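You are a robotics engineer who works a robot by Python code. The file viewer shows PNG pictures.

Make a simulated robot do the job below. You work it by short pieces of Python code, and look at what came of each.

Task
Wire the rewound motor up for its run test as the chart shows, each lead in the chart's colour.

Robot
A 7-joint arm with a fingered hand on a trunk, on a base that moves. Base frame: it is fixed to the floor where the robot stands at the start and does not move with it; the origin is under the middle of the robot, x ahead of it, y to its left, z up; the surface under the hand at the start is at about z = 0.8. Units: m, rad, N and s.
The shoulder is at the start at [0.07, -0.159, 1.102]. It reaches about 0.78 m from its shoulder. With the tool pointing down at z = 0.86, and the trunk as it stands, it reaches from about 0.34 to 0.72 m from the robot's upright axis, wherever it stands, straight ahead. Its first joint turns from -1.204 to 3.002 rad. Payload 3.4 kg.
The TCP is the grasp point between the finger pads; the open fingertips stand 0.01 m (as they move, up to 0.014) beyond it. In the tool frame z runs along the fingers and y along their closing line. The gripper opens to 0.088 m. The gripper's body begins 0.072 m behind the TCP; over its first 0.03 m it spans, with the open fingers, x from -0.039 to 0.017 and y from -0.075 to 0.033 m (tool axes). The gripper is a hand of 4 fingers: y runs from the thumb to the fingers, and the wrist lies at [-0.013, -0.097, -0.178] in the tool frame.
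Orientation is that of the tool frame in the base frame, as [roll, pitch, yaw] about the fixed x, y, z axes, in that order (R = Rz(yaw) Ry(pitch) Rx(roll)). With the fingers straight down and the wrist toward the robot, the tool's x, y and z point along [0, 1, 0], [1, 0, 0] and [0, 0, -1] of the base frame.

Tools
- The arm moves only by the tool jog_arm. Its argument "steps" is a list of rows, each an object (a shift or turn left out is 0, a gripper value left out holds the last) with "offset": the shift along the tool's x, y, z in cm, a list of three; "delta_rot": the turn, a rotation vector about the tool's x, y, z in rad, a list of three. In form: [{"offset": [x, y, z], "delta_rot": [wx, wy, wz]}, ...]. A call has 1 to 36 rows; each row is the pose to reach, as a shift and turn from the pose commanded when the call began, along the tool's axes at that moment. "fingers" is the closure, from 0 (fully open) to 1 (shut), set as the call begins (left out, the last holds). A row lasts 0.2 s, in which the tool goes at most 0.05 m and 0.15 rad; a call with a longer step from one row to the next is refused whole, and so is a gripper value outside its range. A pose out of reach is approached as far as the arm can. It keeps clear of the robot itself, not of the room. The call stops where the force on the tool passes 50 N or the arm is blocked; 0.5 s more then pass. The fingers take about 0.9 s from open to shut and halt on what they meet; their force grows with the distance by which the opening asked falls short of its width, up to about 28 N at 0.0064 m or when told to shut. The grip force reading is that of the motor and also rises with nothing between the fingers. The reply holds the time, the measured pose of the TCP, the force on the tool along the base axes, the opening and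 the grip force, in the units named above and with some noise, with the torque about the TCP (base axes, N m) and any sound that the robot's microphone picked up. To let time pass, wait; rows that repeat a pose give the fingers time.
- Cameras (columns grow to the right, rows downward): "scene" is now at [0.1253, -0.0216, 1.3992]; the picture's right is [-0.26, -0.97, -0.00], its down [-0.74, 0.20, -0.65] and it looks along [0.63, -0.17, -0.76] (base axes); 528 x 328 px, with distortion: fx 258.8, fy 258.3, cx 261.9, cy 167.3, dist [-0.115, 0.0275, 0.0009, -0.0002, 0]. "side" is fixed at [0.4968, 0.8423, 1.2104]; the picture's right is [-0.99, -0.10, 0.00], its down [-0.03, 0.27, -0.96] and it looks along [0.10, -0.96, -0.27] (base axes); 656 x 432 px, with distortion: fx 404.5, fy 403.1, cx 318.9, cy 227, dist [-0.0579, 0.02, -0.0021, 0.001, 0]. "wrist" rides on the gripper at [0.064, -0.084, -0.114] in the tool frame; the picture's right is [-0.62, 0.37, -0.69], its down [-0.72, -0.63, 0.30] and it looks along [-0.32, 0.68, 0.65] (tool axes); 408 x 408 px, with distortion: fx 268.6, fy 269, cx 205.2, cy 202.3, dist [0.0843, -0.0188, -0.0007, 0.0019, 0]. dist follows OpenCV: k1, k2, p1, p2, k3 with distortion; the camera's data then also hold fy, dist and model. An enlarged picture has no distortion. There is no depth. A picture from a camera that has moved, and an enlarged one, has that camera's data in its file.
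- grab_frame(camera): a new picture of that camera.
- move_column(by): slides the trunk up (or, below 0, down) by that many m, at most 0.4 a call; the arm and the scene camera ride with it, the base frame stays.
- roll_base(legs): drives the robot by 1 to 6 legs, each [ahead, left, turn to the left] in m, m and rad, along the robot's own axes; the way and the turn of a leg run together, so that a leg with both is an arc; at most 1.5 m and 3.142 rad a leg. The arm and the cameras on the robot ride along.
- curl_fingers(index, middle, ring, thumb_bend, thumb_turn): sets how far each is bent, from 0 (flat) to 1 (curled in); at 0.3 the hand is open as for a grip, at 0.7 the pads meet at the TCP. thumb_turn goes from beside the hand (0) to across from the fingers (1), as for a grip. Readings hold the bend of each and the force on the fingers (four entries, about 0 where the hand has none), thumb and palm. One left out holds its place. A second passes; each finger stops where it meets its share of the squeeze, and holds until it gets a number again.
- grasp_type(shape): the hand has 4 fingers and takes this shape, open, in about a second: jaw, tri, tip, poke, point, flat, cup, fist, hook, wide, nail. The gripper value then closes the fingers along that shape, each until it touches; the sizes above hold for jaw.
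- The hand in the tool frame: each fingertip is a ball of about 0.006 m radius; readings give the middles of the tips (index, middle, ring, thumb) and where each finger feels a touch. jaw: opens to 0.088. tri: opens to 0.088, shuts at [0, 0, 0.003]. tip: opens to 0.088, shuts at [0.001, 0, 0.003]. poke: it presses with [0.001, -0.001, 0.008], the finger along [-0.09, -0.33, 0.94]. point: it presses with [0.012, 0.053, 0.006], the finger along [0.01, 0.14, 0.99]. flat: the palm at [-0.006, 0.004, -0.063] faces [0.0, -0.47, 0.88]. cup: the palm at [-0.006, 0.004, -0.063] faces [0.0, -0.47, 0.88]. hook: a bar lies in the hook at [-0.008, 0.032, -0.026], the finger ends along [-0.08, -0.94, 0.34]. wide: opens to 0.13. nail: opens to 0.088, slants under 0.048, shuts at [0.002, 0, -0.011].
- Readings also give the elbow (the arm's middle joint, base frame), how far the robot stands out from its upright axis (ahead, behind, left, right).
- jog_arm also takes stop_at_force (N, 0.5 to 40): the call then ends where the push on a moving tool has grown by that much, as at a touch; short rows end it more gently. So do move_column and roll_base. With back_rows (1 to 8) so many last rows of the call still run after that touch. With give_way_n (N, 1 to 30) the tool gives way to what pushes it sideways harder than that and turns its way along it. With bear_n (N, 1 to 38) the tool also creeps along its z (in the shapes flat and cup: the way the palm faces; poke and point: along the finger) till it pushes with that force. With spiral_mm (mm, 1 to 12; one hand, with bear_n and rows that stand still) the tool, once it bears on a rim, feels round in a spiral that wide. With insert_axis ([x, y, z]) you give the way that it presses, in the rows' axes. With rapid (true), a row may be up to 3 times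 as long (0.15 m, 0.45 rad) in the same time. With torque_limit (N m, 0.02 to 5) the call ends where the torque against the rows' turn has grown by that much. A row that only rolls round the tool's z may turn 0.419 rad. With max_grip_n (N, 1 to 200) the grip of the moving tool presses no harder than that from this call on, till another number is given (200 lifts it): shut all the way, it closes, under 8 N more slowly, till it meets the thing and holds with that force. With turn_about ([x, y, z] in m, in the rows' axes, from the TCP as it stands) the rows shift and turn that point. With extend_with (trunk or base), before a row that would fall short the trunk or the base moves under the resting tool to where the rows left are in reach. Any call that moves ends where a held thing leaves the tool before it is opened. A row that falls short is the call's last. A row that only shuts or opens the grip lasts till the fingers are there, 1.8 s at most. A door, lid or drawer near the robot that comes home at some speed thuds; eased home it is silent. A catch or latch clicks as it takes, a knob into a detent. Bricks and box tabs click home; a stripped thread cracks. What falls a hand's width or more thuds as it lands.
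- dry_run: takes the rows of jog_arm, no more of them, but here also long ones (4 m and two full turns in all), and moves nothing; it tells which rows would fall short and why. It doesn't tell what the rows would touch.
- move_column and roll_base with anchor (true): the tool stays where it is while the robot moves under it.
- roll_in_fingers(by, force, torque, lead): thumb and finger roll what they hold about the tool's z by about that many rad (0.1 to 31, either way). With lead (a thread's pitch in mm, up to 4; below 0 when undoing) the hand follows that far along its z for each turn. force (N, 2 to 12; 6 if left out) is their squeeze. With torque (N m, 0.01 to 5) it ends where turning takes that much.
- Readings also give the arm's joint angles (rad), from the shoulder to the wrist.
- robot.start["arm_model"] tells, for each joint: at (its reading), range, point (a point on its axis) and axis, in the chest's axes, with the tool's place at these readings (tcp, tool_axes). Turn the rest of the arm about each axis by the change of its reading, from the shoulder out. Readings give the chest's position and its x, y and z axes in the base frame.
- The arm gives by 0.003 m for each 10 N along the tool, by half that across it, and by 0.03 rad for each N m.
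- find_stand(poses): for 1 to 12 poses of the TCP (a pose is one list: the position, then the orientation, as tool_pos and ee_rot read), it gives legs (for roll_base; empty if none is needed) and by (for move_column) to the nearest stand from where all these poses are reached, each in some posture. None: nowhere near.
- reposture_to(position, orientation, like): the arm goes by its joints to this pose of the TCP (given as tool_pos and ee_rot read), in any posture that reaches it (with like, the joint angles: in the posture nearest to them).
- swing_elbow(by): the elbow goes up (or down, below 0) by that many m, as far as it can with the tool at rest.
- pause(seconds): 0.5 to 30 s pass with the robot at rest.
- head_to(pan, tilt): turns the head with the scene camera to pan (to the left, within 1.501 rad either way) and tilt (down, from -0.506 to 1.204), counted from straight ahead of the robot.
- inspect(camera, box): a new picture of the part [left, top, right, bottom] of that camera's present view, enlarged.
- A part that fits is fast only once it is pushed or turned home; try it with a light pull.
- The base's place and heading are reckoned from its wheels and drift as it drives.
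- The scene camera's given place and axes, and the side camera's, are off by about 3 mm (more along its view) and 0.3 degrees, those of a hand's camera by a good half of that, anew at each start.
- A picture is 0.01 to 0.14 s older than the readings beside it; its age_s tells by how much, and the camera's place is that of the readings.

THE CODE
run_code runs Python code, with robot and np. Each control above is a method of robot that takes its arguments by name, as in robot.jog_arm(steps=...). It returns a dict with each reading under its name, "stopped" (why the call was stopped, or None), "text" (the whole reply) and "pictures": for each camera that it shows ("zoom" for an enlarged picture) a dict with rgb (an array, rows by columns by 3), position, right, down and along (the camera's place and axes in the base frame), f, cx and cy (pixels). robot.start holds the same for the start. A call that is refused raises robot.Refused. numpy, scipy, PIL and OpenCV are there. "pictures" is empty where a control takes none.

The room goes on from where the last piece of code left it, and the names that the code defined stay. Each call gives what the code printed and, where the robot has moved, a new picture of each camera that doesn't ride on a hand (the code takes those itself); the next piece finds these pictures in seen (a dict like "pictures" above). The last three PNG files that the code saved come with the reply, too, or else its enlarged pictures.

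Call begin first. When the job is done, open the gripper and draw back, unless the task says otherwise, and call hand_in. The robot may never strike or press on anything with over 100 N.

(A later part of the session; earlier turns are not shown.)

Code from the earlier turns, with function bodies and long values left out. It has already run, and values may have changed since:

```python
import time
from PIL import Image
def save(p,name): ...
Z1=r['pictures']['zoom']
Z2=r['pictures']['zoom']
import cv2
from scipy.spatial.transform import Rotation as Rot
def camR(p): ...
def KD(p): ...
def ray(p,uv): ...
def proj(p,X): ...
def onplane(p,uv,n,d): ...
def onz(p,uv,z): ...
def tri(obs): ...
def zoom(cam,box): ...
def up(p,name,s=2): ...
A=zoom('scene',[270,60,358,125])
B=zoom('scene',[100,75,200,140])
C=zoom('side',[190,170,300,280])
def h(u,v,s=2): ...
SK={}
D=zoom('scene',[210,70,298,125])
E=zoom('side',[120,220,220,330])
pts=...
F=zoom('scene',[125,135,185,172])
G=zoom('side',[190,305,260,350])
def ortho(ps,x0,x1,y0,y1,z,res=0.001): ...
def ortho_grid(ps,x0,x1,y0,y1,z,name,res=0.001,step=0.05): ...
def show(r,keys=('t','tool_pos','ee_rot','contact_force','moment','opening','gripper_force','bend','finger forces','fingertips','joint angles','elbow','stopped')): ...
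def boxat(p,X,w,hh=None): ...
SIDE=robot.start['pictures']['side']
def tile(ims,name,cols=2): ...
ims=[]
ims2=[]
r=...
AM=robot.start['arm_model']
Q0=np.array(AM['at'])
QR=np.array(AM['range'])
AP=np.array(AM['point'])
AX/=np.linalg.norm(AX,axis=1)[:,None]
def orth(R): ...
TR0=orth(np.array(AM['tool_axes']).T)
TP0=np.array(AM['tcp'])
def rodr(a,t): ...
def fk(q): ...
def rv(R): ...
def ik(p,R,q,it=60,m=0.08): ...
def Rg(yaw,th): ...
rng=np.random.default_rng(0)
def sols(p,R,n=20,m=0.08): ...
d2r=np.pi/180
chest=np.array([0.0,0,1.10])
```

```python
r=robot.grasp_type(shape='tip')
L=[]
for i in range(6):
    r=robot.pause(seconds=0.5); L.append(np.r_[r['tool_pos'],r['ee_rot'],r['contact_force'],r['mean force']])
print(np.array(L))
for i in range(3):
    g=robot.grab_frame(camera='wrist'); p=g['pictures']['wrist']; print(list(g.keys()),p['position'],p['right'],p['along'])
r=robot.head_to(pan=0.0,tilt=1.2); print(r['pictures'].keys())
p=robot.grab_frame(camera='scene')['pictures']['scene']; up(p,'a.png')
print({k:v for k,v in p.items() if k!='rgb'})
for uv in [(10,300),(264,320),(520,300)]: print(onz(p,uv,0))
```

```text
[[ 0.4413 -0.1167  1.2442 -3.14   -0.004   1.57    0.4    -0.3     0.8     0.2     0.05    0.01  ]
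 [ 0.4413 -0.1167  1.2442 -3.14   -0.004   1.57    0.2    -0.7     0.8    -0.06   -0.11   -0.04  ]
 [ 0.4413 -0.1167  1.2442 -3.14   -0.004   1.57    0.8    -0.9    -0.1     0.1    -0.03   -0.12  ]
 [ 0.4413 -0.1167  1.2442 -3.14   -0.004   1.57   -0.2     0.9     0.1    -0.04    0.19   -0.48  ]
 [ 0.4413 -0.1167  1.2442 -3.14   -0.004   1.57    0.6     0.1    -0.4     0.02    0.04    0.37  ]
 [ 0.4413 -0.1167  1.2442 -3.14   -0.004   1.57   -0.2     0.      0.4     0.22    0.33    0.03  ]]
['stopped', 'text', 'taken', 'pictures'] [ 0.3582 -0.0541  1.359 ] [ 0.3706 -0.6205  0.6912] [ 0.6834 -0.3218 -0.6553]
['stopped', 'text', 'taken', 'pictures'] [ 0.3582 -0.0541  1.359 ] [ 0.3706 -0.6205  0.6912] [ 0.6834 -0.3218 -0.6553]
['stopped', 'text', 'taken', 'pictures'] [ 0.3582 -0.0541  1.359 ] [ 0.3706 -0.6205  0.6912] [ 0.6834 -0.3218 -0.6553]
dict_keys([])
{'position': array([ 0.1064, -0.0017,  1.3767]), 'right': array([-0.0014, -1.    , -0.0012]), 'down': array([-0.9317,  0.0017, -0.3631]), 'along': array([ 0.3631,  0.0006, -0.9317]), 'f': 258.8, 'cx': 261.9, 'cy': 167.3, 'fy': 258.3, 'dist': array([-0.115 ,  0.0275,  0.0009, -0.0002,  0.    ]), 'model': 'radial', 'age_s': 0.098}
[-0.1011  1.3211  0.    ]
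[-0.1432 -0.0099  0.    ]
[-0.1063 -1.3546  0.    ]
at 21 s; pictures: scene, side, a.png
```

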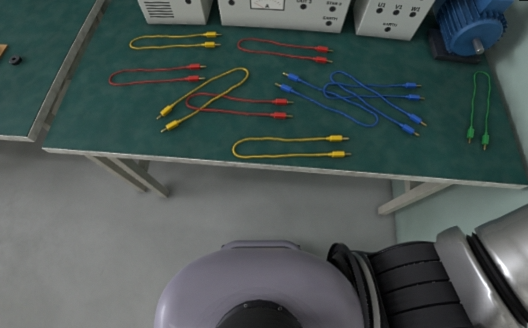

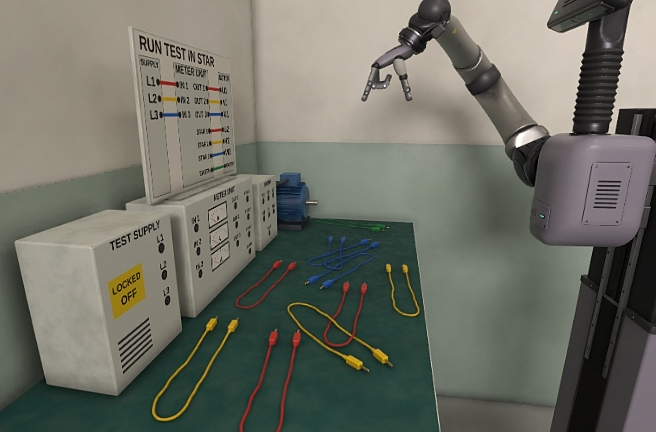

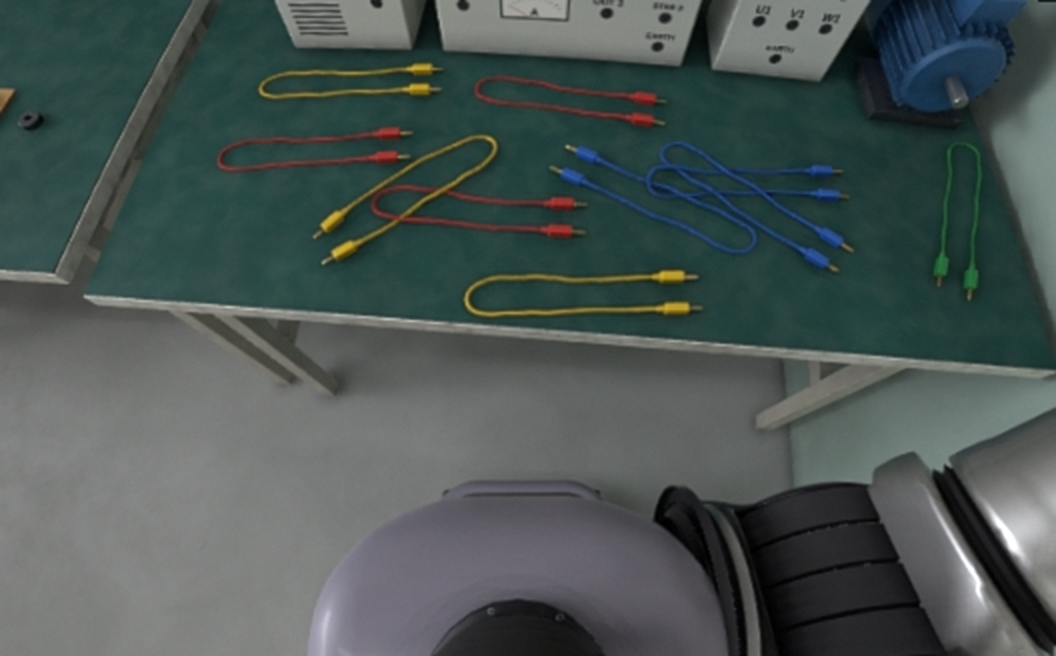

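```python
print('legs',onz(p,(166,194),0),onz(p,(381,212),0),onz(p,(144,189),0))
ST={'r':r}
def upd(r):
    ST['r']=r; return r
def pose(r=None):
    r=r or ST['r']
    return np.array(r['tool_pos'],float),Rot.from_euler('xyz',r['ee_rot']).as_matrix()
def rows_to(wps,vs=0.03,ws=0.1,p0R0=None,ease=True):
    p0,R0=p0R0 or pose(); rows=[]; pa,Ra=p0,R0
    for (pb,Rb) in wps:
        pb=np.array(pb,float); w=rv(Ra.T@Rb)
        n=max(1,int(np.ceil(max(np.linalg.norm(pb-pa)/vs,np.linalg.norm(w)/ws))))
        ss=np.arange(1,n+1)/n
        if ease and n>=3:
            wt=np.ones(n+2); wt[[0,-1]]=0.35; wt[[1,-2]]=0.75; ss=np.cumsum(wt)/wt.sum()
        for s in ss:
            p=pa+s*(pb-pa); R=Ra@Rot.from_rotvec(s*w).as_matrix()
            rows.append((p,R))
        pa,Ra=pb,Rb
    return rows
def rel(rows,p0,R0):
    return [{'offset':[float(x) for x in 100*R0.T@(p-p0)],'delta_rot':[float(x) for x in rv(R0.T@R)]} for p,R in rows]
def go(wps,vs=0.03,ws=0.1,verbose=True,**kw):
    if isinstance(wps,tuple): wps=[wps]
    rows=rows_to(wps,vs,ws)
    while rows:
        p0,R0=pose(); ch=rows[:30]; rows=rows[30:]
        # keep the whole turn of a call well under pi
        r=upd(robot.jog_arm(steps=rel(ch,p0,R0),**kw)); kw.pop('fingers',None)
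        if r['stopped']:
            if verbose: print('STOPPED:',r['stopped'])
            break
    p,R=pose(); e=np.linalg.norm(p-np.array(wps[-1][0])); ea=np.linalg.norm(rv(R.T@wps[-1][1]))
    if verbose and (e>0.004 or ea>0.03): print('off by',round(e,4),round(ea,3))
    return r
def dry(wps):
    if isinstance(wps,tuple): wps=[wps]
    p0,R0=pose(); return robot.dry_run(steps=rel([(np.array(a,float),b) for a,b in wps],p0,R0))['text']
def brief(r=None):
    r=r or ST['r']; print('t',r['t'],'p',r['tool_pos'],'rpy',r['ee_rot'],'F',r['contact_force'],'open',r['opening'],'q',r['joint angles'],'elb',r['elbow'],'chest',r['chest position'],'stop',r['stopped'])
PY=-4.83*d2r
NIN=np.array([np.cos(PY),np.sin(PY),0]); LFT=np.array([-np.sin(PY),np.cos(PY),0]); UP=np.array([0,0,1.])
def patch(p,X,e1,e2,half=0.02,res=0.00025):
    n=int(round(half/res)); g=np.arange(-n,n+1)*res
    a,b=np.meshgrid(g,g); P=X+a[...,None]*e1+b[...,None]*e2
    uv=proj(p,P.reshape(-1,3)).reshape(a.shape+(2,)).astype(np.float32)
    H,W=p['rgb'].shape[:2]
    ok=(uv[...,0]>=0)&(uv[...,0]<=W-1)&(uv[...,1]>=0)&(uv[...,1]<=H-1)
    return cv2.remap(p['rgb'],uv[...,0],uv[...,1],cv2.INTER_CUBIC),ok,g
ims=[patch(A,SK[k],-LFT,-UP)[0] for k in ['W2','V1','ME','S2']]+[patch(C,SK[k],-LFT,-UP)[0] for k in ['W2','V1','I1','S2']]
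ims=[cv2.resize(i,None,fx=2,fy=2) for i in ims]
tile(ims,'a.png',4)
```

```text
legs [0.4839 0.5345 0.    ] [ 0.3783 -0.654   0.    ] [0.5123 0.6671 0.    ]
at 21 s; pictures: a.png
```

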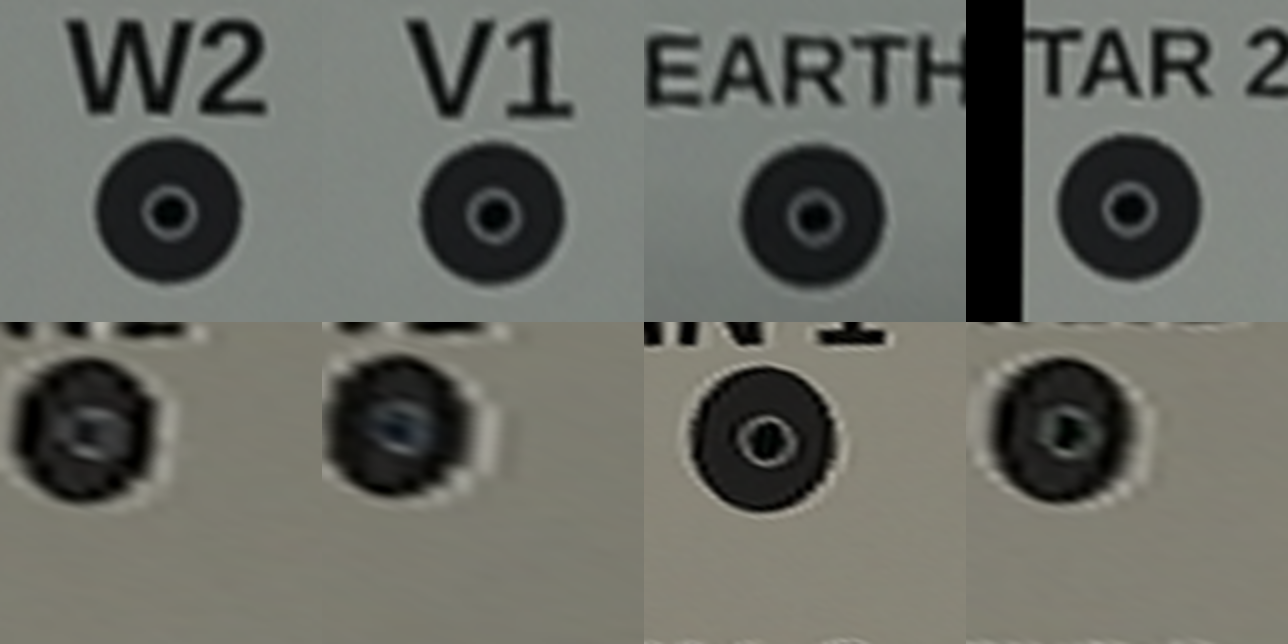

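```python
from scipy.ndimage import map_coordinates, gaussian_filter
from scipy.optimize import least_squares
def find_disc(p,X,search=0.015,res=0.00025,minfrac=0.7):
    X=np.array(X,float)
    if (X-np.array(p['position']))@np.array(p['along'])<0.03: return None
    H,W=p['rgb'].shape[:2]; u,v=proj(p,X)[0]
    if not(0<u<W and 0<v<H): return None
    im,ok,g=patch(p,X,-LFT,-UP,half=search+0.014,res=res)
    gr=im.astype(np.float32).mean(2)
    n=int(0.0125/res); a,b=np.meshgrid(np.arange(-n,n+1)*res,np.arange(-n,n+1)*res); rr=np.hypot(a,b)
    inn=((rr<0.0085)&(rr>0.004)).astype(np.float32); out=((rr>0.0098)&(rr<0.0122)&(b>-0.008)).astype(np.float32)
    mi=cv2.filter2D(gr,-1,inn/inn.sum()); mo=cv2.filter2D(gr,-1,out/out.sum())
    okk=cv2.filter2D(ok.astype(np.float32),-1,(rr<0.0115).astype(np.float32)/(rr<0.0115).sum())>0.995
    sc=(mo-mi)/(mo+mi+10); A_,B_=np.meshgrid(g,g); sc[(np.hypot(A_,B_)>search)|~okk]=-1
    i,j=np.unravel_index(sc.argmax(),sc.shape)
    if sc[i,j]<0.25: return None
    c=np.array([g[j],g[i]]); gs=gaussian_filter(gr,0.7)
    ang=np.linspace(0,2*np.pi,72,endpoint=False); rad=np.arange(0.0065,0.0115,0.0001)
    for it in range(2):
        pts=[]
        for t in ang:
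            xx=c[0]+rad*np.cos(t); yy=c[1]+rad*np.sin(t)
            pr=map_coordinates(gs,[(yy-g[0])/res,(xx-g[0])/res],order=1)
            thr=0.5*(mi[i,j]+mo[i,j])
            if pr[0]>thr: continue
            k=np.argmax(pr>thr)
            if k==0: continue
            r_=rad[k-1]+(thr-pr[k-1])/(pr[k]-pr[k-1])*0.0001
            pts.append([c[0]+r_*np.cos(t),c[1]+r_*np.sin(t)])
        pts=np.array(pts)
        if len(pts)<72*minfrac: return None
        f=lambda x:(np.hypot(*(pts-x[:2]*1e-3).T)-x[2]*1e-3)*1e3
        s=least_squares(f,np.r_[c*1e3,9.0],loss='soft_l1',f_scale=0.15); c=s.x[:2]*1e-3
    rms=np.median(np.abs(f(s.x)))
    if rms>0.35 or abs(s.x[2]-9)>0.7: return None
    Y=X-c[0]*LFT-c[1]*UP
    return dict(uv=proj(p,Y)[0],X=Y,r=s.x[2],rms=rms,sc=float(sc[i,j]))
for P_,nm in ((A,'A'),(B,'B'),(C,'C'),(D,'D'),(E,'E')):
    for k in SK:
        d=find_disc(P_,SK[k],search=0.02)
        if d: print(nm,k,np.round(d['uv'],1),round(d['r'],2),round(d['rms'],2),round(d['sc'],2),end=' | ')
    print()
upd(robot.head_to(pan=-0.2,tilt=0.85))
print(dry([([0.5,-0.2,1.05],Rg(45*d2r,25*d2r)),([0.58,-0.2,0.98],Rg(PY,40*d2r))]))
```

```text
A W2 [220.5 147.5] 9.08 0.03 0.62 | A U2 [292.9 140.2] 9.03 0.03 0.61 | A V2 [364.4 133. ] 9.02 0.03 0.61 | A U1 [210.1 217.6] 8.98 0.05 0.62 | A V1 [279.  210.2] 8.92 0.04 0.61 | A W1 [347.2 202.9] 8.91 0.04 0.61 | A ME [265.3 279.4] 8.94 0.04 0.61 | A S1 [ 20.  118.9] 9.0 0.05 0.61 | A S2 [ 19.4 187.6] 8.98 0.04 0.61 | A S3 [ 18.9 250.2] 8.92 0.03 0.62 | A E [ 18.4 307.4] 8.9 0.04 0.61 | 
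B I1 [346.9  99.9] 9.05 0.03 0.61 | B I2 [369.5 167.8] 9.04 0.03 0.61 | B I3 [390.  229.4] 8.99 0.03 0.61 | B L1 [124.5 121.3] 9.07 0.03 0.6 | B L2 [158.6 189.4] 9.07 0.04 0.61 | B L3 [189.5 251.1] 9.01 0.02 0.61 | 
C W2 [402.  123.3] 9.09 0.12 0.65 | C U2 [421.6 110.5] 9.03 0.16 0.64 | C V2 [439.8  98.6] 9.08 0.14 0.64 | C U1 [404.5 192. ] 9.0 0.1 0.65 | C V1 [423.9 176.8] 8.99 0.14 0.66 | C W1 [441.7 162.8] 8.96 0.11 0.66 | C ME [426.3 247.6] 8.98 0.1 0.65 | C S1 [338.3 114. ] 9.04 0.08 0.64 | C S2 [341.8 184.4] 9.04 0.07 0.64 | C S3 [345.1 253.2] 8.99 0.05 0.65 | C E [348.3 320.2] 8.94 0.08 0.64 | C I1 [135.5 229.4] 9.07 0.04 0.63 | C I2 [143.4 321.5] 9.05 0.06 0.64 | C I3 [151.  410.7] 8.99 0.04 0.64 | C O1 [291.4 140.7] 9.1 0.06 0.64 | C O2 [295.7 216.2] 9.07 0.06 0.65 | C O3 [299.9 289.9] 9.04 0.04 0.65 | 
D S1 [325.9  75.1] 9.04 0.05 0.61 | D S2 [325.2 158.1] 9.02 0.05 0.61 | D S3 [324.5 233.8] 8.97 0.03 0.62 | D E [323.9 302.9] 8.95 0.03 0.6 | D O1 [162.6  90.7] 9.09 0.02 0.61 | D O2 [169.6 174. ] 9.07 0.02 0.61 | D O3 [176.1 249.8] 9.02 0.02 0.62 | 
E S3 [642.4  54.1] 8.99 0.08 0.65 | E E [645.7 120.2] 8.97 0.06 0.64 | E I1 [435.5  30.5] 9.06 0.05 0.63 | E I2 [443.3 121.5] 9.06 0.05 0.64 | E I3 [450.8 209.7] 8.99 0.03 0.64 | E O2 [593.7  17.5] 9.07 0.07 0.64 | E O3 [597.8  90.3] 9.03 0.05 0.65 | E L1 [296.  109.8] 9.07 0.05 0.63 | E L2 [307.8 215.1] 9.06 0.05 0.63 | E L3 [319.2 316.6] 9.0 0.04 0.64 | 
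every row is in reach
fingertips at the last pose, as now bent (base frame): [[0.578, -0.249, 0.979], [0.55, -0.196, 1.005], [0.535, -0.191, 1.002], [0.585, -0.151, 0.979]]
at 25 s; pictures: scene, side
```

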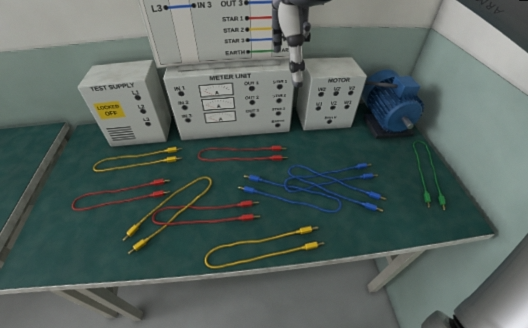

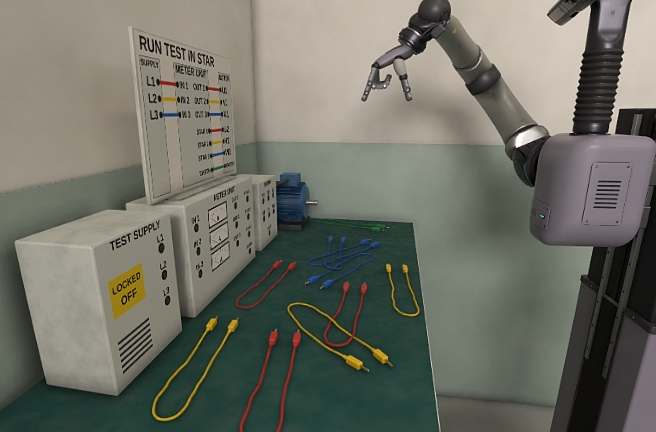

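```python
OBS=[]  # (cam, picture meta, socket, uv)
def meta(p): return {k:v for k,v in p.items() if k!='rgb'}
def collect(p,cam,search=0.018,keys=None,S=None):
    S=S or SK; n=[]
    for k in (keys or S):
        d=find_disc(p,S[k],search=search)
        if d: OBS.append((cam,meta(p),k,d['uv'])); n.append(k)
    return n
def grab(cam): return robot.grab_frame(camera=cam)['pictures'][cam]
for P_,c in ((A,'scene'),(B,'scene'),(D,'scene'),(C,'side'),(E,'side')): collect(P_,c,0.02)
def wrist_survey(groups=(('S1','S2','S3','E','O1','O2','O3'),('W2','U2','V2','U1','V1','W1','ME'),('I1','I2','I3','L1','L2','L3'))):
    w=grab('wrist'); out=[]
    for gk in groups:
        P=np.array([SK[k] for k in gk]); 
        if (((P-w['position'])@w['along'])<0.05).any(): continue
        uv=proj(w,P); uv=uv[(uv>5).all(1)&(uv<403).all(1)]
        if len(uv)<2: continue
        lo=uv.min(0)-14; hi=uv.max(0)+14; s=min(408,max(68,(hi-lo).max())); c=(lo+hi)/2
        l=np.clip(c-s/2,0,408-s)
        z=zoom('wrist',[l[0],l[1],l[0]+s,l[1]+s]); out.append(collect(z,'wrist',keys=gk))
    return w,out
ims=[]
for P_,yaw,th in [([0.55,-0.10,1.05],90,10),([0.60,-0.15,0.98],60,25),([0.62,-0.28,0.93],75,20),([0.63,-0.25,0.95],25,40)]:
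    go((P_,Rg(yaw*d2r,th*d2r))); upd(robot.pause(seconds=0.5)); brief()
    w,o=wrist_survey(); ims.append(w); print(o)
tile(ims,'a.png',4)
```

```text
t 30.8 p [0.5497, -0.1034, 1.049] rpy [3.139, -0.171, 1.573] F [0.4, -0.1, 0.4] open 0.0811 q [2.309, 0.805, 1.016, 1.799, 1.602, 0.963, -2.094] elb [0.2374, -0.3462, 1.2336] chest [0.0006, -0.0017, 1.1025] stop None
[['E', 'O1', 'O2', 'O3'], [], ['I1', 'I2', 'I3']]
t 37.1 p [0.6017, -0.1467, 0.9793] rpy [-3.141, -0.438, 1.042] F [0.0, 0.1, 0.2] open 0.0811 q [2.176, 0.826, 0.89, 1.78, 1.215, 0.841, -1.337] elb [0.2502, -0.349, 1.203] chest [0.0007, -0.0017, 1.1025] stop None
[['S1', 'S2', 'S3', 'E', 'O1', 'O2', 'O3'], ['W2', 'U2', 'V2']]
t 42.7 p [0.6197, -0.2778, 0.9321] rpy [-3.141, -0.346, 1.314] F [-0.3, 0.5, -0.1] open 0.0811 q [2.037, 1.009, 0.876, 1.443, 1.686, 0.613, -2.351] elb [0.2263, -0.3852, 1.1614] chest [0.0007, -0.0021, 1.1025] stop None
[['S2', 'S3', 'E', 'O3'], ['W2', 'U2', 'V2', 'U1']]
t 49.0 p [0.6288, -0.2531, 0.949] rpy [-3.141, -0.696, 0.434] F [0.6, -0.6, 0.5] open 0.0811 q [2.025, 0.939, 0.902, 1.752, 0.798, 1.021, -0.621] elb [0.241, -0.3691, 1.1694] chest [0.0007, -0.0019, 1.1027] stop None
[['S3', 'E'], ['W2', 'U2', 'V2', 'U1', 'V1', 'W1', 'ME']]
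at 51 s; pictures: scene, side, a.png
```

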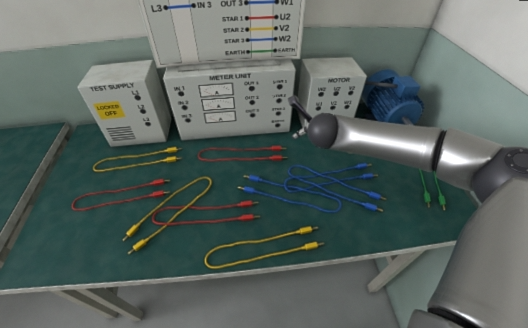

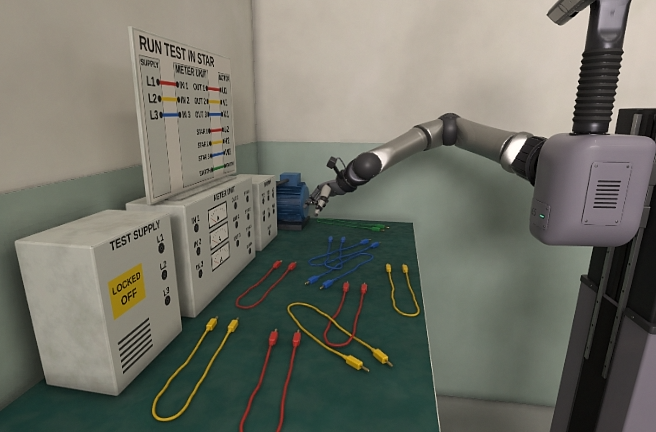

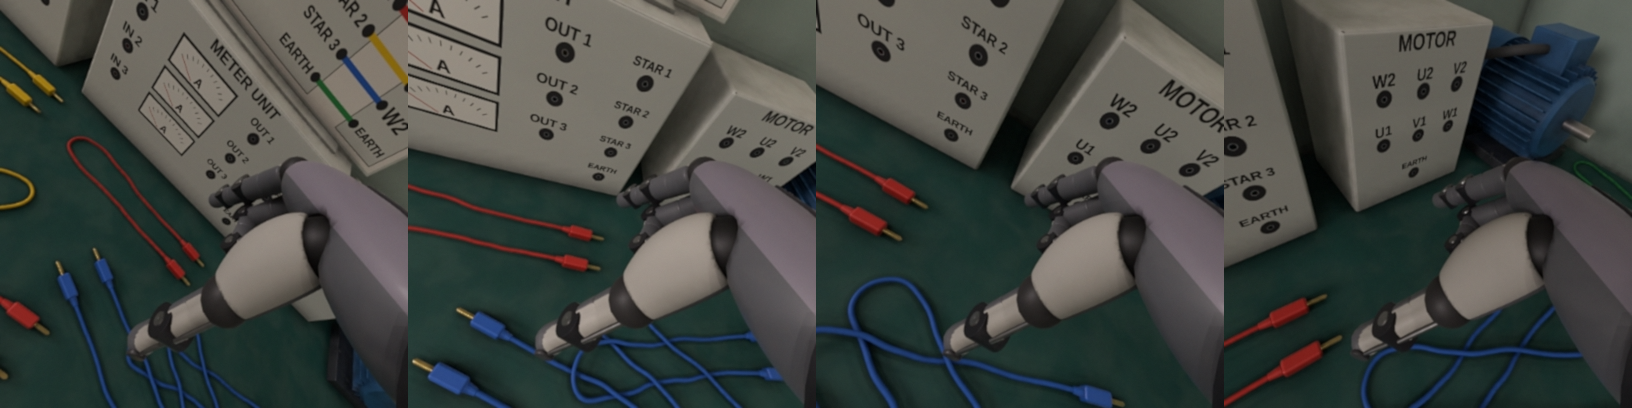

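```python
ims=[]
for P_,yaw,th in [([0.68,-0.12,0.92],20,45),([0.66,-0.27,0.90],-5,50),([0.68,-0.17,0.93],-5,40)]:
    go((P_,Rg(yaw*d2r,th*d2r))); upd(robot.pause(seconds=0.5)); brief()
    w,o=wrist_survey(); ims.append(w); print(o)
tile(ims,'a.png',3)
Hs=zoom('side',boxat(SIDE,pose()[0]+[-0.05,0.05,0.06],120)); sc=grab('scene'); Hc=zoom('scene',boxat(sc,pose()[0]+[-0.03,0.03,0.06],130)); tile([Hs,Hc],'b.png')
print(proj(Hs,w['position']),proj(Hc,w['position']),Hs['f'],np.linalg.norm(w['position']-Hs['position']))
```

```text
t 56.5 p [0.6801, -0.1195, 0.9208] rpy [-3.135, -0.788, 0.347] F [-0.3, -0.1, 0.3] open 0.0811 q [1.806, 0.482, 1.011, 1.482, 0.773, 1.162, -0.293] elb [0.3283, -0.2681, 1.1503] chest [0.0006, -0.0005, 1.1034] stop None
[['S1', 'S2', 'S3', 'E', 'O1', 'O2', 'O3'], ['W2', 'U2', 'V2', 'U1', 'V1', 'W1', 'ME']]
t 62.4 p [0.6616, -0.2716, 0.8996] rpy [3.135, -0.872, -0.083] F [0.5, 0.3, 0.8] open 0.0811 q [1.784, 0.642, 0.932, 1.459, 0.735, 1.332, -0.056] elb [0.3053, -0.3077, 1.1331] chest [0.0009, -0.0012, 1.0997] stop None
[['W2', 'U2', 'V2', 'U1', 'V1', 'W1', 'ME']]
t 66.8 p [0.6804, -0.1689, 0.9296] rpy [-3.141, -0.702, -0.09] F [0.1, 0.0, 0.2] open 0.0811 q [1.785, 0.346, 1.049, 1.201, 1.025, 1.464, -0.284] elb [0.3376, -0.2306, 1.1447] chest [0.0011, -0.0008, 1.0997] stop None
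[['S1', 'S2', 'S3', 'E'], ['W2', 'U2', 'V2', 'U1', 'V1', 'W1', 'ME']]
[[243.7955  76.1982]] [[175.1708  71.4032]] 2207.2 0.9543703474018879
at 72 s; pictures: scene, side, a.png, b.png
```

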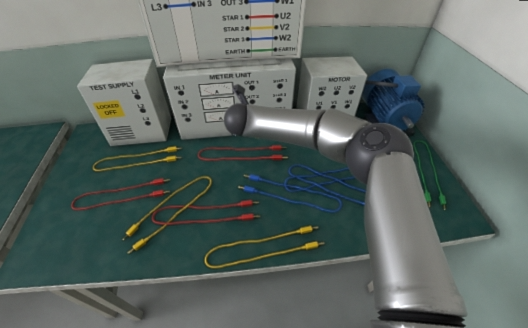

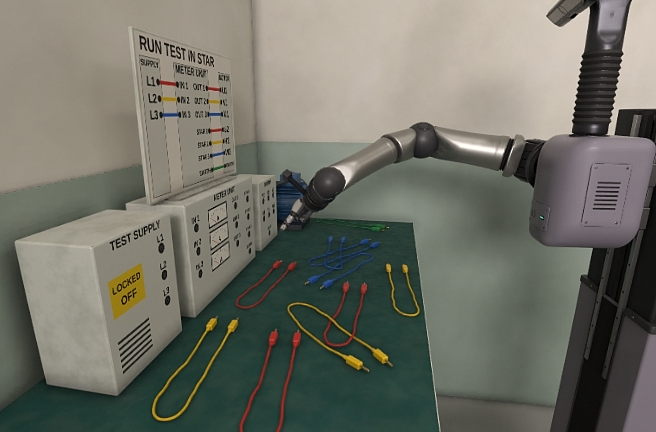

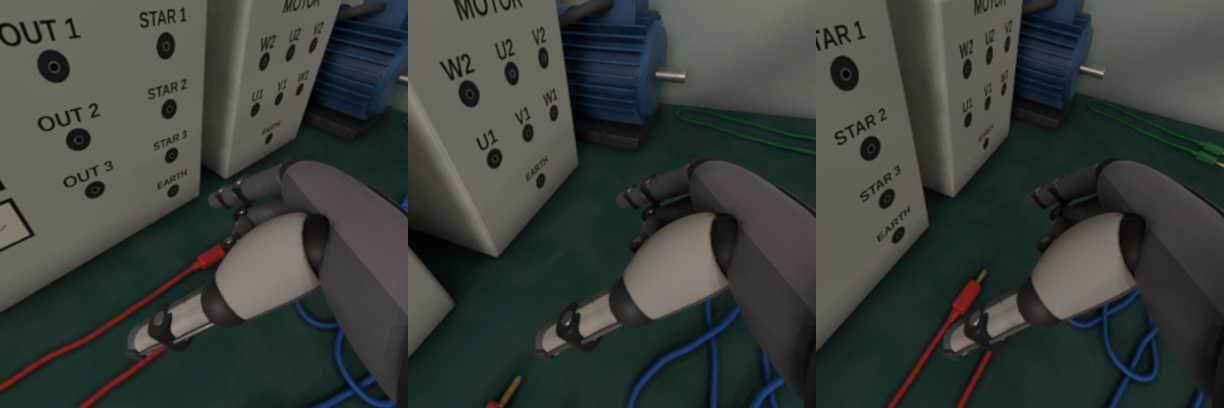

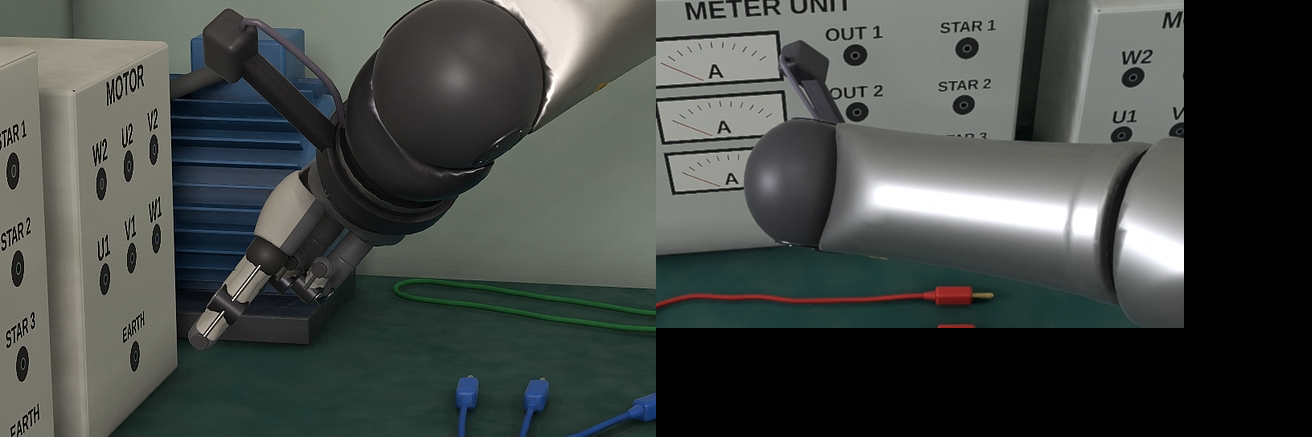

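```python
go(([0.50,-0.40,1.0],Rg(30*d2r,20*d2r))); brief()
GR=(('S1','S2','S3','E','O1','O2','O3'),('W2','U2','V2','U1','V1','W1','ME'),('I1','I2','I3','L1','L2','L3'))
def fitbox(p,P,pad=10,minw=None):
    H,W=p['rgb'].shape[:2]; uv=proj(p,P); lo=uv.min(0)-pad; hi=uv.max(0)+pad
    w=max(hi[0]-lo[0],(hi[1]-lo[1])*W/H,minw or W/6); w=min(w,W); hh=w*H/W; c=(lo+hi)/2
    l=np.clip(c[0]-w/2,0,W-w); t=np.clip(c[1]-hh/2,0,H-hh)
    return [l,t,l+w,t+hh]
def cam_survey(cam):
    w=grab(cam); out=[]
    for gk in GR:
        z=zoom(cam,fitbox(w,np.array([SK[k] for k in gk]),pad=9)); out.append(collect(z,cam,keys=gk,search=0.022))
    return out
print(cam_survey('scene')); print(cam_survey('side'))
upd(robot.head_to(pan=0.3,tilt=0.6)); print(cam_survey('scene'))
upd(robot.head_to(pan=-0.2,tilt=0.9)); print(cam_survey('scene'))
def corr(m,c):
    R=camR(m); Rn=Rot.from_rotvec(c[3:]).as_matrix().T@R
    o=dict(m); o['position']=np.array(m['position'])+R.T@c[:3]; o['right'],o['down'],o['along']=Rn; return o
keys=list(SK); cams=['wrist','scene','side']
def resid(x,detail=False):
    S=x[:60].reshape(20,3); Cc=x[60:].reshape(3,6); out=[]
    for cam,m,k,uv in OBS:
        mm=corr(m,Cc[cams.index(cam)]); X=S[keys.index(k)]
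        dist=(X-mm['position'])@mm['along']
        out.append((proj(mm,X)[0]-uv)/m['f']*dist/0.0003)
    if detail: return np.array(out)*0.3
    pri=np.concatenate([Cc[0]/np.r_[[0.0017]*3,[0.003]*3],Cc[1]/np.r_[0.003,0.003,0.005,[0.005]*3],Cc[2]/np.r_[0.003,0.003,0.005,[0.005]*3]])
    return np.r_[np.ravel(out),pri]
x0=np.r_[np.array([SK[k] for k in keys]).ravel(),np.zeros(18)]
t0=time.time(); s=least_squares(resid,x0,loss='soft_l1',x_scale=1e-3,max_nfev=15); print(time.time()-t0,len(OBS))
e=resid(s.x,True)
for c in cams:
    m=[i for i,o in enumerate(OBS) if o[0]==c]; print(c,len(m),np.sqrt((e[m]**2).mean(0)),np.abs(e[m]).max(), s.x[60:].reshape(3,6)[cams.index(c)])
for k,X in zip(keys,s.x[:60].reshape(20,3)): print(k,X,round(X@NIN,4),round(X@LFT,4))
```

```text
t 76.8 p [0.4966, -0.4005, 1.0015] rpy [-3.135, -0.35, 0.522] F [-0.8, 0.2, 0.3] open 0.0811 q [2.368, 1.518, 0.949, 1.916, 1.056, 1.339, -1.559] elb [0.1059, -0.4369, 1.1168] chest [0.0004, -0.0014, 1.1033] stop None
[['S1', 'S2', 'S3', 'E', 'O1', 'O2', 'O3'], ['W2', 'U2', 'V2', 'U1', 'V1', 'W1', 'ME'], ['I1', 'I2', 'I3', 'L1', 'L2', 'L3']]
[['S1', 'S2', 'S3', 'E', 'O1', 'O2', 'O3'], ['W2', 'U2', 'V2', 'U1', 'V1', 'W1', 'ME'], ['I1', 'I2', 'I3', 'L1', 'L2', 'L3']]
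[['S1', 'S2', 'S3', 'E', 'O1', 'O2', 'O3'], ['W2', 'U2', 'V2', 'U1', 'V1', 'W1', 'ME'], ['I1', 'I2', 'I3', 'L1', 'L2', 'L3']]
[['S1', 'S2', 'S3', 'E', 'O1', 'O2', 'O3'], ['W2', 'U2', 'V2', 'U1', 'V1', 'W1', 'ME'], ['I1', 'I2', 'I3', 'L1', 'L2', 'L3']]
44.14842462539673 197
wrist 66 [0.9013 1.406 ] 3.1594580099786005 [-0.0019  0.0016 -0.0035  0.0022  0.     -0.0018]
scene 84 [0.1483 0.1814] 0.43889632355553815 [ 0.0021 -0.0012 -0.0008  0.0044  0.0012  0.0001]
side 47 [0.1096 0.1568] 0.49976332337810475 [ 0.0017  0.0021  0.0007 -0.0007  0.0031  0.0004]
W2 [ 0.7831 -0.3435  0.952 ] 0.8093 -0.2763
U2 [ 0.7788 -0.3929  0.9521] 0.8091 -0.3259
V2 [ 0.7744 -0.4423  0.9523] 0.8088 -0.3755
U1 [ 0.7833 -0.3435  0.8973] 0.8094 -0.2763
V1 [ 0.7789 -0.3928  0.8975] 0.8092 -0.3259
W1 [ 0.7745 -0.4423  0.8977] 0.809 -0.3755
ME [ 0.779  -0.3929  0.8377] 0.8094 -0.3259
S1 [ 0.795  -0.2098  0.9864] 0.8098 -0.1421
S2 [ 0.7951 -0.2098  0.9366] 0.8099 -0.1421
S3 [ 0.7952 -0.21    0.8865] 0.8101 -0.1423
E [ 0.7953 -0.21    0.8366] 0.8101 -0.1423
I1 [0.8212 0.0833 0.9855] 0.8113 0.1521
I2 [0.8212 0.0833 0.9356] 0.8113 0.1521
I3 [0.8212 0.0833 0.8856] 0.8113 0.1521
O1 [ 0.8027 -0.1257  0.986 ] 0.8104 -0.0576
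O2 [ 0.8027 -0.1257  0.9362] 0.8104 -0.0576
O3 [ 0.8027 -0.1256  0.8862] 0.8104 -0.0576
L1 [0.8327 0.2128 0.9852] 0.8118 0.2822
L2 [0.8327 0.2128 0.9352] 0.8119 0.2822
L3 [0.8328 0.2128 0.8853] 0.8119 0.2822
at 94 s; pictures: scene, side, 100_zoom.png, 101_zoom.png, 102_zoom.png
```

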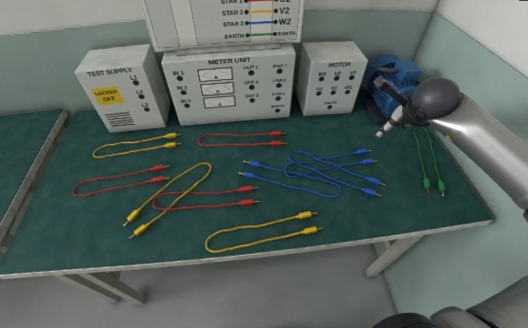

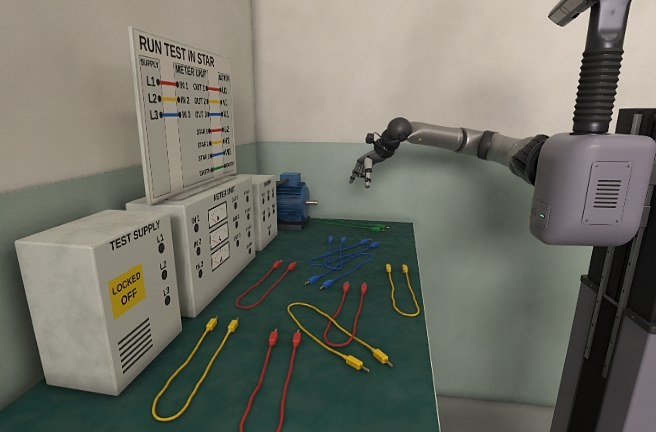

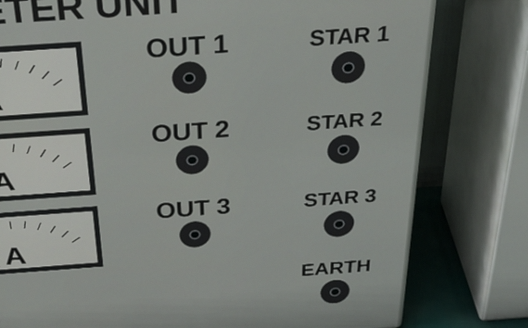

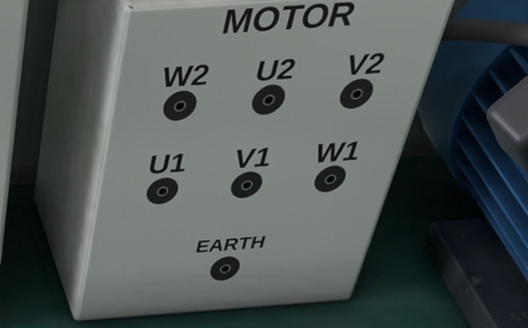

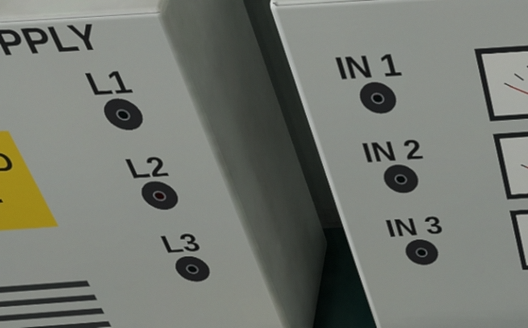

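```python
LAY={'L1':(0,.185),'L2':(0,.135),'L3':(0,.085),'I1':(-.13,.185),'I2':(-.13,.135),'I3':(-.13,.085),'O1':(-.34,.185),'O2':(-.34,.135),'O3':(-.34,.085),
'S1':(-.425,.185),'S2':(-.425,.135),'S3':(-.425,.085),'E':(-.425,.035),'W2':(-.56,.15),'U2':(-.61,.15),'V2':(-.66,.15),'U1':(-.56,.095),'V1':(-.61,.095),'W1':(-.66,.095),'ME':(-.61,.035)}
PL={k:np.array([0,v[0]+0.4,v[1]]) for k,v in LAY.items()}   # panel frame: x into the panel, y left, z up from the bench
def panel(w): 
    R=Rot.from_euler('z',w[3]).as_matrix(); return {k:R@v+w[:3] for k,v in PL.items()}
# group observations by picture
def groupobs(OBS):
    G={}
    for cam,m,k,uv in OBS:
        key=(cam,tuple(m['position']),tuple(m['along']))
        n=(np.array(uv)-[m['cx'],m['cy']])/m['f']
        G.setdefault(key,dict(cam=cam,m=m,k=[],n=[])); G[key]['k'].append(k); G[key]['n'].append(n)
    for g in G.values(): g['n']=np.array(g['n']); g['R']=camR(g['m']); g['p']=np.array(g['m']['position'])
    return list(G.values())
GG=groupobs(OBS)
def gres(g,S,c):
    Rn=Rot.from_rotvec(c[3:]).as_matrix().T@g['R']; p=g['p']+g['R'].T@c[:3]
    Xc=(np.array([S[k] for k in g['k']])-p)@Rn.T
    return (Xc[:,:2]/Xc[:,2:]-g['n'])*Xc[:,2:]*1e3
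def res2(x,wW=0.15):
    S=panel(x[:4]); Cc=x[4:22].reshape(3,6)
    out=[gres(g,S,Cc[cams.index(g['cam'])]).ravel()/0.2*(wW if g['cam']=='wrist' else 1) for g in GG]
    pri=np.concatenate([Cc[0]/np.r_[[0.0017]*3,[0.003]*3],Cc[1]/np.r_[0.003,0.003,0.005,[0.005]*3],Cc[2]/np.r_[0.003,0.003,0.005,[0.005]*3]])
    return np.r_[np.concatenate(out),pri]
s=least_squares(res2,np.r_[0.797,-0.185,0.8,-0.089,np.zeros(18)],x_scale=1e-3)
print(s.x[:4],s.x[3]/d2r); Cc=s.x[4:].reshape(3,6); print(Cc); S_=panel(s.x[:4])
for g in GG:
    e=gres(g,S_,Cc[cams.index(g['cam'])]); 
    txt=''
    if g['cam']=='wrist':
        ss=least_squares(lambda c:np.r_[gres(g,S_,c).ravel()/0.1,c[:3]/0.01,c[3:]/0.02],np.zeros(6),x_scale=1e-3)
        txt='pnp rms %.2f dpos(base) %s drot(base) %s local %s'%(np.sqrt((gres(g,S_,ss.x)**2).mean()),np.round(g['R'].T@ss.x[:3]*1e3,1),np.round(g['R'].T@ss.x[3:]*1e3,1),np.round(ss.x*1e3,1))
    print(g['cam'],len(g['k']),np.round(e.mean(0),2),np.round(e.std(0),2),txt)
```

```text
[ 0.798  -0.1894  0.798  -0.0893] -5.115032962143154
[[ 0.0009  0.0011 -0.0002 -0.0021 -0.0011 -0.0015]
 [ 0.0023 -0.0014 -0.0005  0.0021  0.0051  0.0036]
 [-0.0013  0.0018  0.0062 -0.003   0.0056  0.0008]]
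scene 24 [0.03 0.11] [0.07 0.05] 
side 47 [-0.  0.] [0.06 0.09] 
wrist 4 [-0.86  0.39] [0.17 0.03] pnp rms 0.01 dpos(base) [-2.5  1.1 -2.4] drot(base) [-3.6 -3.1 -3.8] local [-3.1  1.8 -0.2 -1.3  5.9  0.8]
wrist 3 [-0.62  0.55] [0.15 0.07] pnp rms 0.01 dpos(base) [-1.3 -0.5 -2.1] drot(base) [-2.2 -1.2 -0.1] local [-1.3  2.1  0.7  0.   2.2 -1.2]
wrist 10 [-0.58 -1.34] [0.27 0.04] pnp rms 0.04 dpos(base) [-0.3  1.  -0.4] drot(base) [-2.   0.4 -1. ] local [-1.   0.3 -0.2 -0.5  2.1 -0.6]
wrist 8 [2.   0.77] [0.24 0.15] pnp rms 0.03 dpos(base) [-0.7 -2.5 -0.5] drot(base) [-2.5  1.  -0.9] local [ 1.9  1.8  0.5 -1.7  2.  -1.2]
wrist 2 [-0.08 -0.42] [0.02 0.02] pnp rms 0.00 dpos(base) [-0.9  0.1 -0.5] drot(base) [1.6 1.4 0. ] local [ 0.4  0.9 -0.1 -2.1 -0.3 -0.1]
wrist 7 [0.16 0.15] [0.08 0.08] pnp rms 0.02 dpos(base) [-0.5  0.8 -0.9] drot(base) [ 0.8  1.6 -2.8] local [-0.3  1.2  0.  -2.1  2.2  1.5]
wrist 14 [0.16 0.42] [0.17 0.18] pnp rms 0.04 dpos(base) [-0.1  0.6 -1.3] drot(base) [ 0.5  2.4 -2.3] local [-0.4  1.3  0.5 -2.1  2.6  0.5]
wrist 7 [1.1  0.23] [0.1  0.33] pnp rms 0.03 dpos(base) [ 0.1 -0.8 -1.7] drot(base) [ 1.7  2.1 -1.7] local [ 0.2  0.8  1.7 -2.1  2.3 -0. ]
wrist 4 [-1.43 -0.4 ] [0.1  0.14] pnp rms 0.01 dpos(base) [ 1.2  0.5 -0.7] drot(base) [1.4 3.4 0.9] local [-1.4  0.5  0.3 -2.2  1.2 -2.8]
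wrist 7 [-1.36 -0.2 ] [0.13 0.09] pnp rms 0.02 dpos(base) [ 1.8  0.5 -0.9] drot(base) [ 1.3  3.6 -1.4] local [-2.   0.4  0.5 -2.5  2.9 -1.4]
scene 20 [-0.02 -0.04] [0.02 0.05] 
scene 20 [-0.02 -0.  ] [0.05 0.03] 
scene 20 [ 0.01 -0.09] [0.08 0.06]
at 94 s; pictures: none, as the robot has not moved
```

```python
W0=s.x[:4].copy(); CC={c:Cc[i].copy() for i,c in enumerate(cams)}
PY=W0[3]; NIN=np.array([np.cos(PY),np.sin(PY),0]); LFT=np.array([-np.sin(PY),np.cos(PY),0]); SK=panel(W0)
def cz(cam,box): 
    z=zoom(cam,box); o=corr(z,CC[cam]); o['raw']=meta(z); return o
def cg(cam):
    z=grab(cam); o=corr(z,CC[cam]); o['raw']=meta(z); return o
def P2B(P,W=None):
    W=W0 if W is None else W
    return np.asarray(P,float)@Rot.from_euler('z',W[3]).as_matrix().T+W[:3]
def B2P(X,W=None):
    W=W0 if W is None else W
    return (np.asarray(X,float)-W[:3])@Rot.from_euler('z',W[3]).as_matrix()
TRES=0.00025; TY=np.arange(0.60,-0.33,-TRES); TZ=np.arange(0.24,0.0,-TRES)
YY,ZZ=np.meshgrid(TY,TZ); PP=P2B(np.stack([0*YY,YY,ZZ],-1).reshape(-1,3))
acc=np.zeros(YY.shape+(3,)); wt=np.zeros(YY.shape)
upd(robot.head_to(pan=-0.1,tilt=0.62))
sc=cg('scene'); TEXZ=[]
for yc in [0.52,0.36,0.17,0.0,-0.2]:
    for zc in [0.17,0.06]:
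        z=cz('scene',boxat(sc,P2B([0,yc,zc]),88)); TEXZ.append(z)
        uv=proj(z,PP).reshape(YY.shape+(2,)).astype(np.float32)
        w_=np.clip(np.minimum(np.minimum(uv[...,0],527-uv[...,0]),np.minimum(uv[...,1],327-uv[...,1]))-2,0,40)
        acc+=cv2.remap(z['rgb'],uv[...,0],uv[...,1],cv2.INTER_CUBIC)*w_[...,None]; wt+=w_
        print([(k,np.round((B2P(d['X'])-PL[k])[1:]*1e3,2)) for k in SK for d in [find_disc(z,SK[k],0.004)] if d][:3])
TEX=(acc/np.maximum(wt,1e-6)[...,None]).astype(np.uint8)
Image.fromarray(cv2.resize(TEX,None,fx=0.4,fy=0.4,interpolation=cv2.INTER_AREA)).save('a.png')
```

```text
[('L1', array([0.24, 0.26])), ('L2', array([0.24, 0.36]))]
[('L2', array([0.22, 0.15])), ('L3', array([0.28, 0.11]))]
[('L1', array([0.04, 0.2 ])), ('L2', array([0.07, 0.26])), ('L3', array([0.09, 0.25]))]
[('L2', array([0.04, 0.14])), ('L3', array([0.06, 0.15])), ('I2', array([0.06, 0.09]))]
[('I1', array([0.05, 0.01])), ('I2', array([ 0.08, -0.01])), ('I3', array([ 0.08, -0.1 ]))]
[('I2', array([0.12, 0.06])), ('I3', array([0.13, 0.02])), ('O2', array([ 0.16, -0.02]))]
[('O1', array([0.15, 0.18])), ('O2', array([0.16, 0.29])), ('O3', array([0.18, 0.32]))]
[('O2', array([0.17, 0.01])), ('O3', array([0.18, 0.  ])), ('S2', array([ 0.28, -0.05]))]
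[('W2', array([ 0.18, -0.08])), ('U2', array([ 0.24, -0.11])), ('V2', array([ 0.2 , -0.13]))]
[('W2', array([ 0.11, -0.14])), ('U2', array([ 0.18, -0.15])), ('V2', array([ 0.13, -0.16]))]
at 117 s; pictures: scene, side, a.png
```

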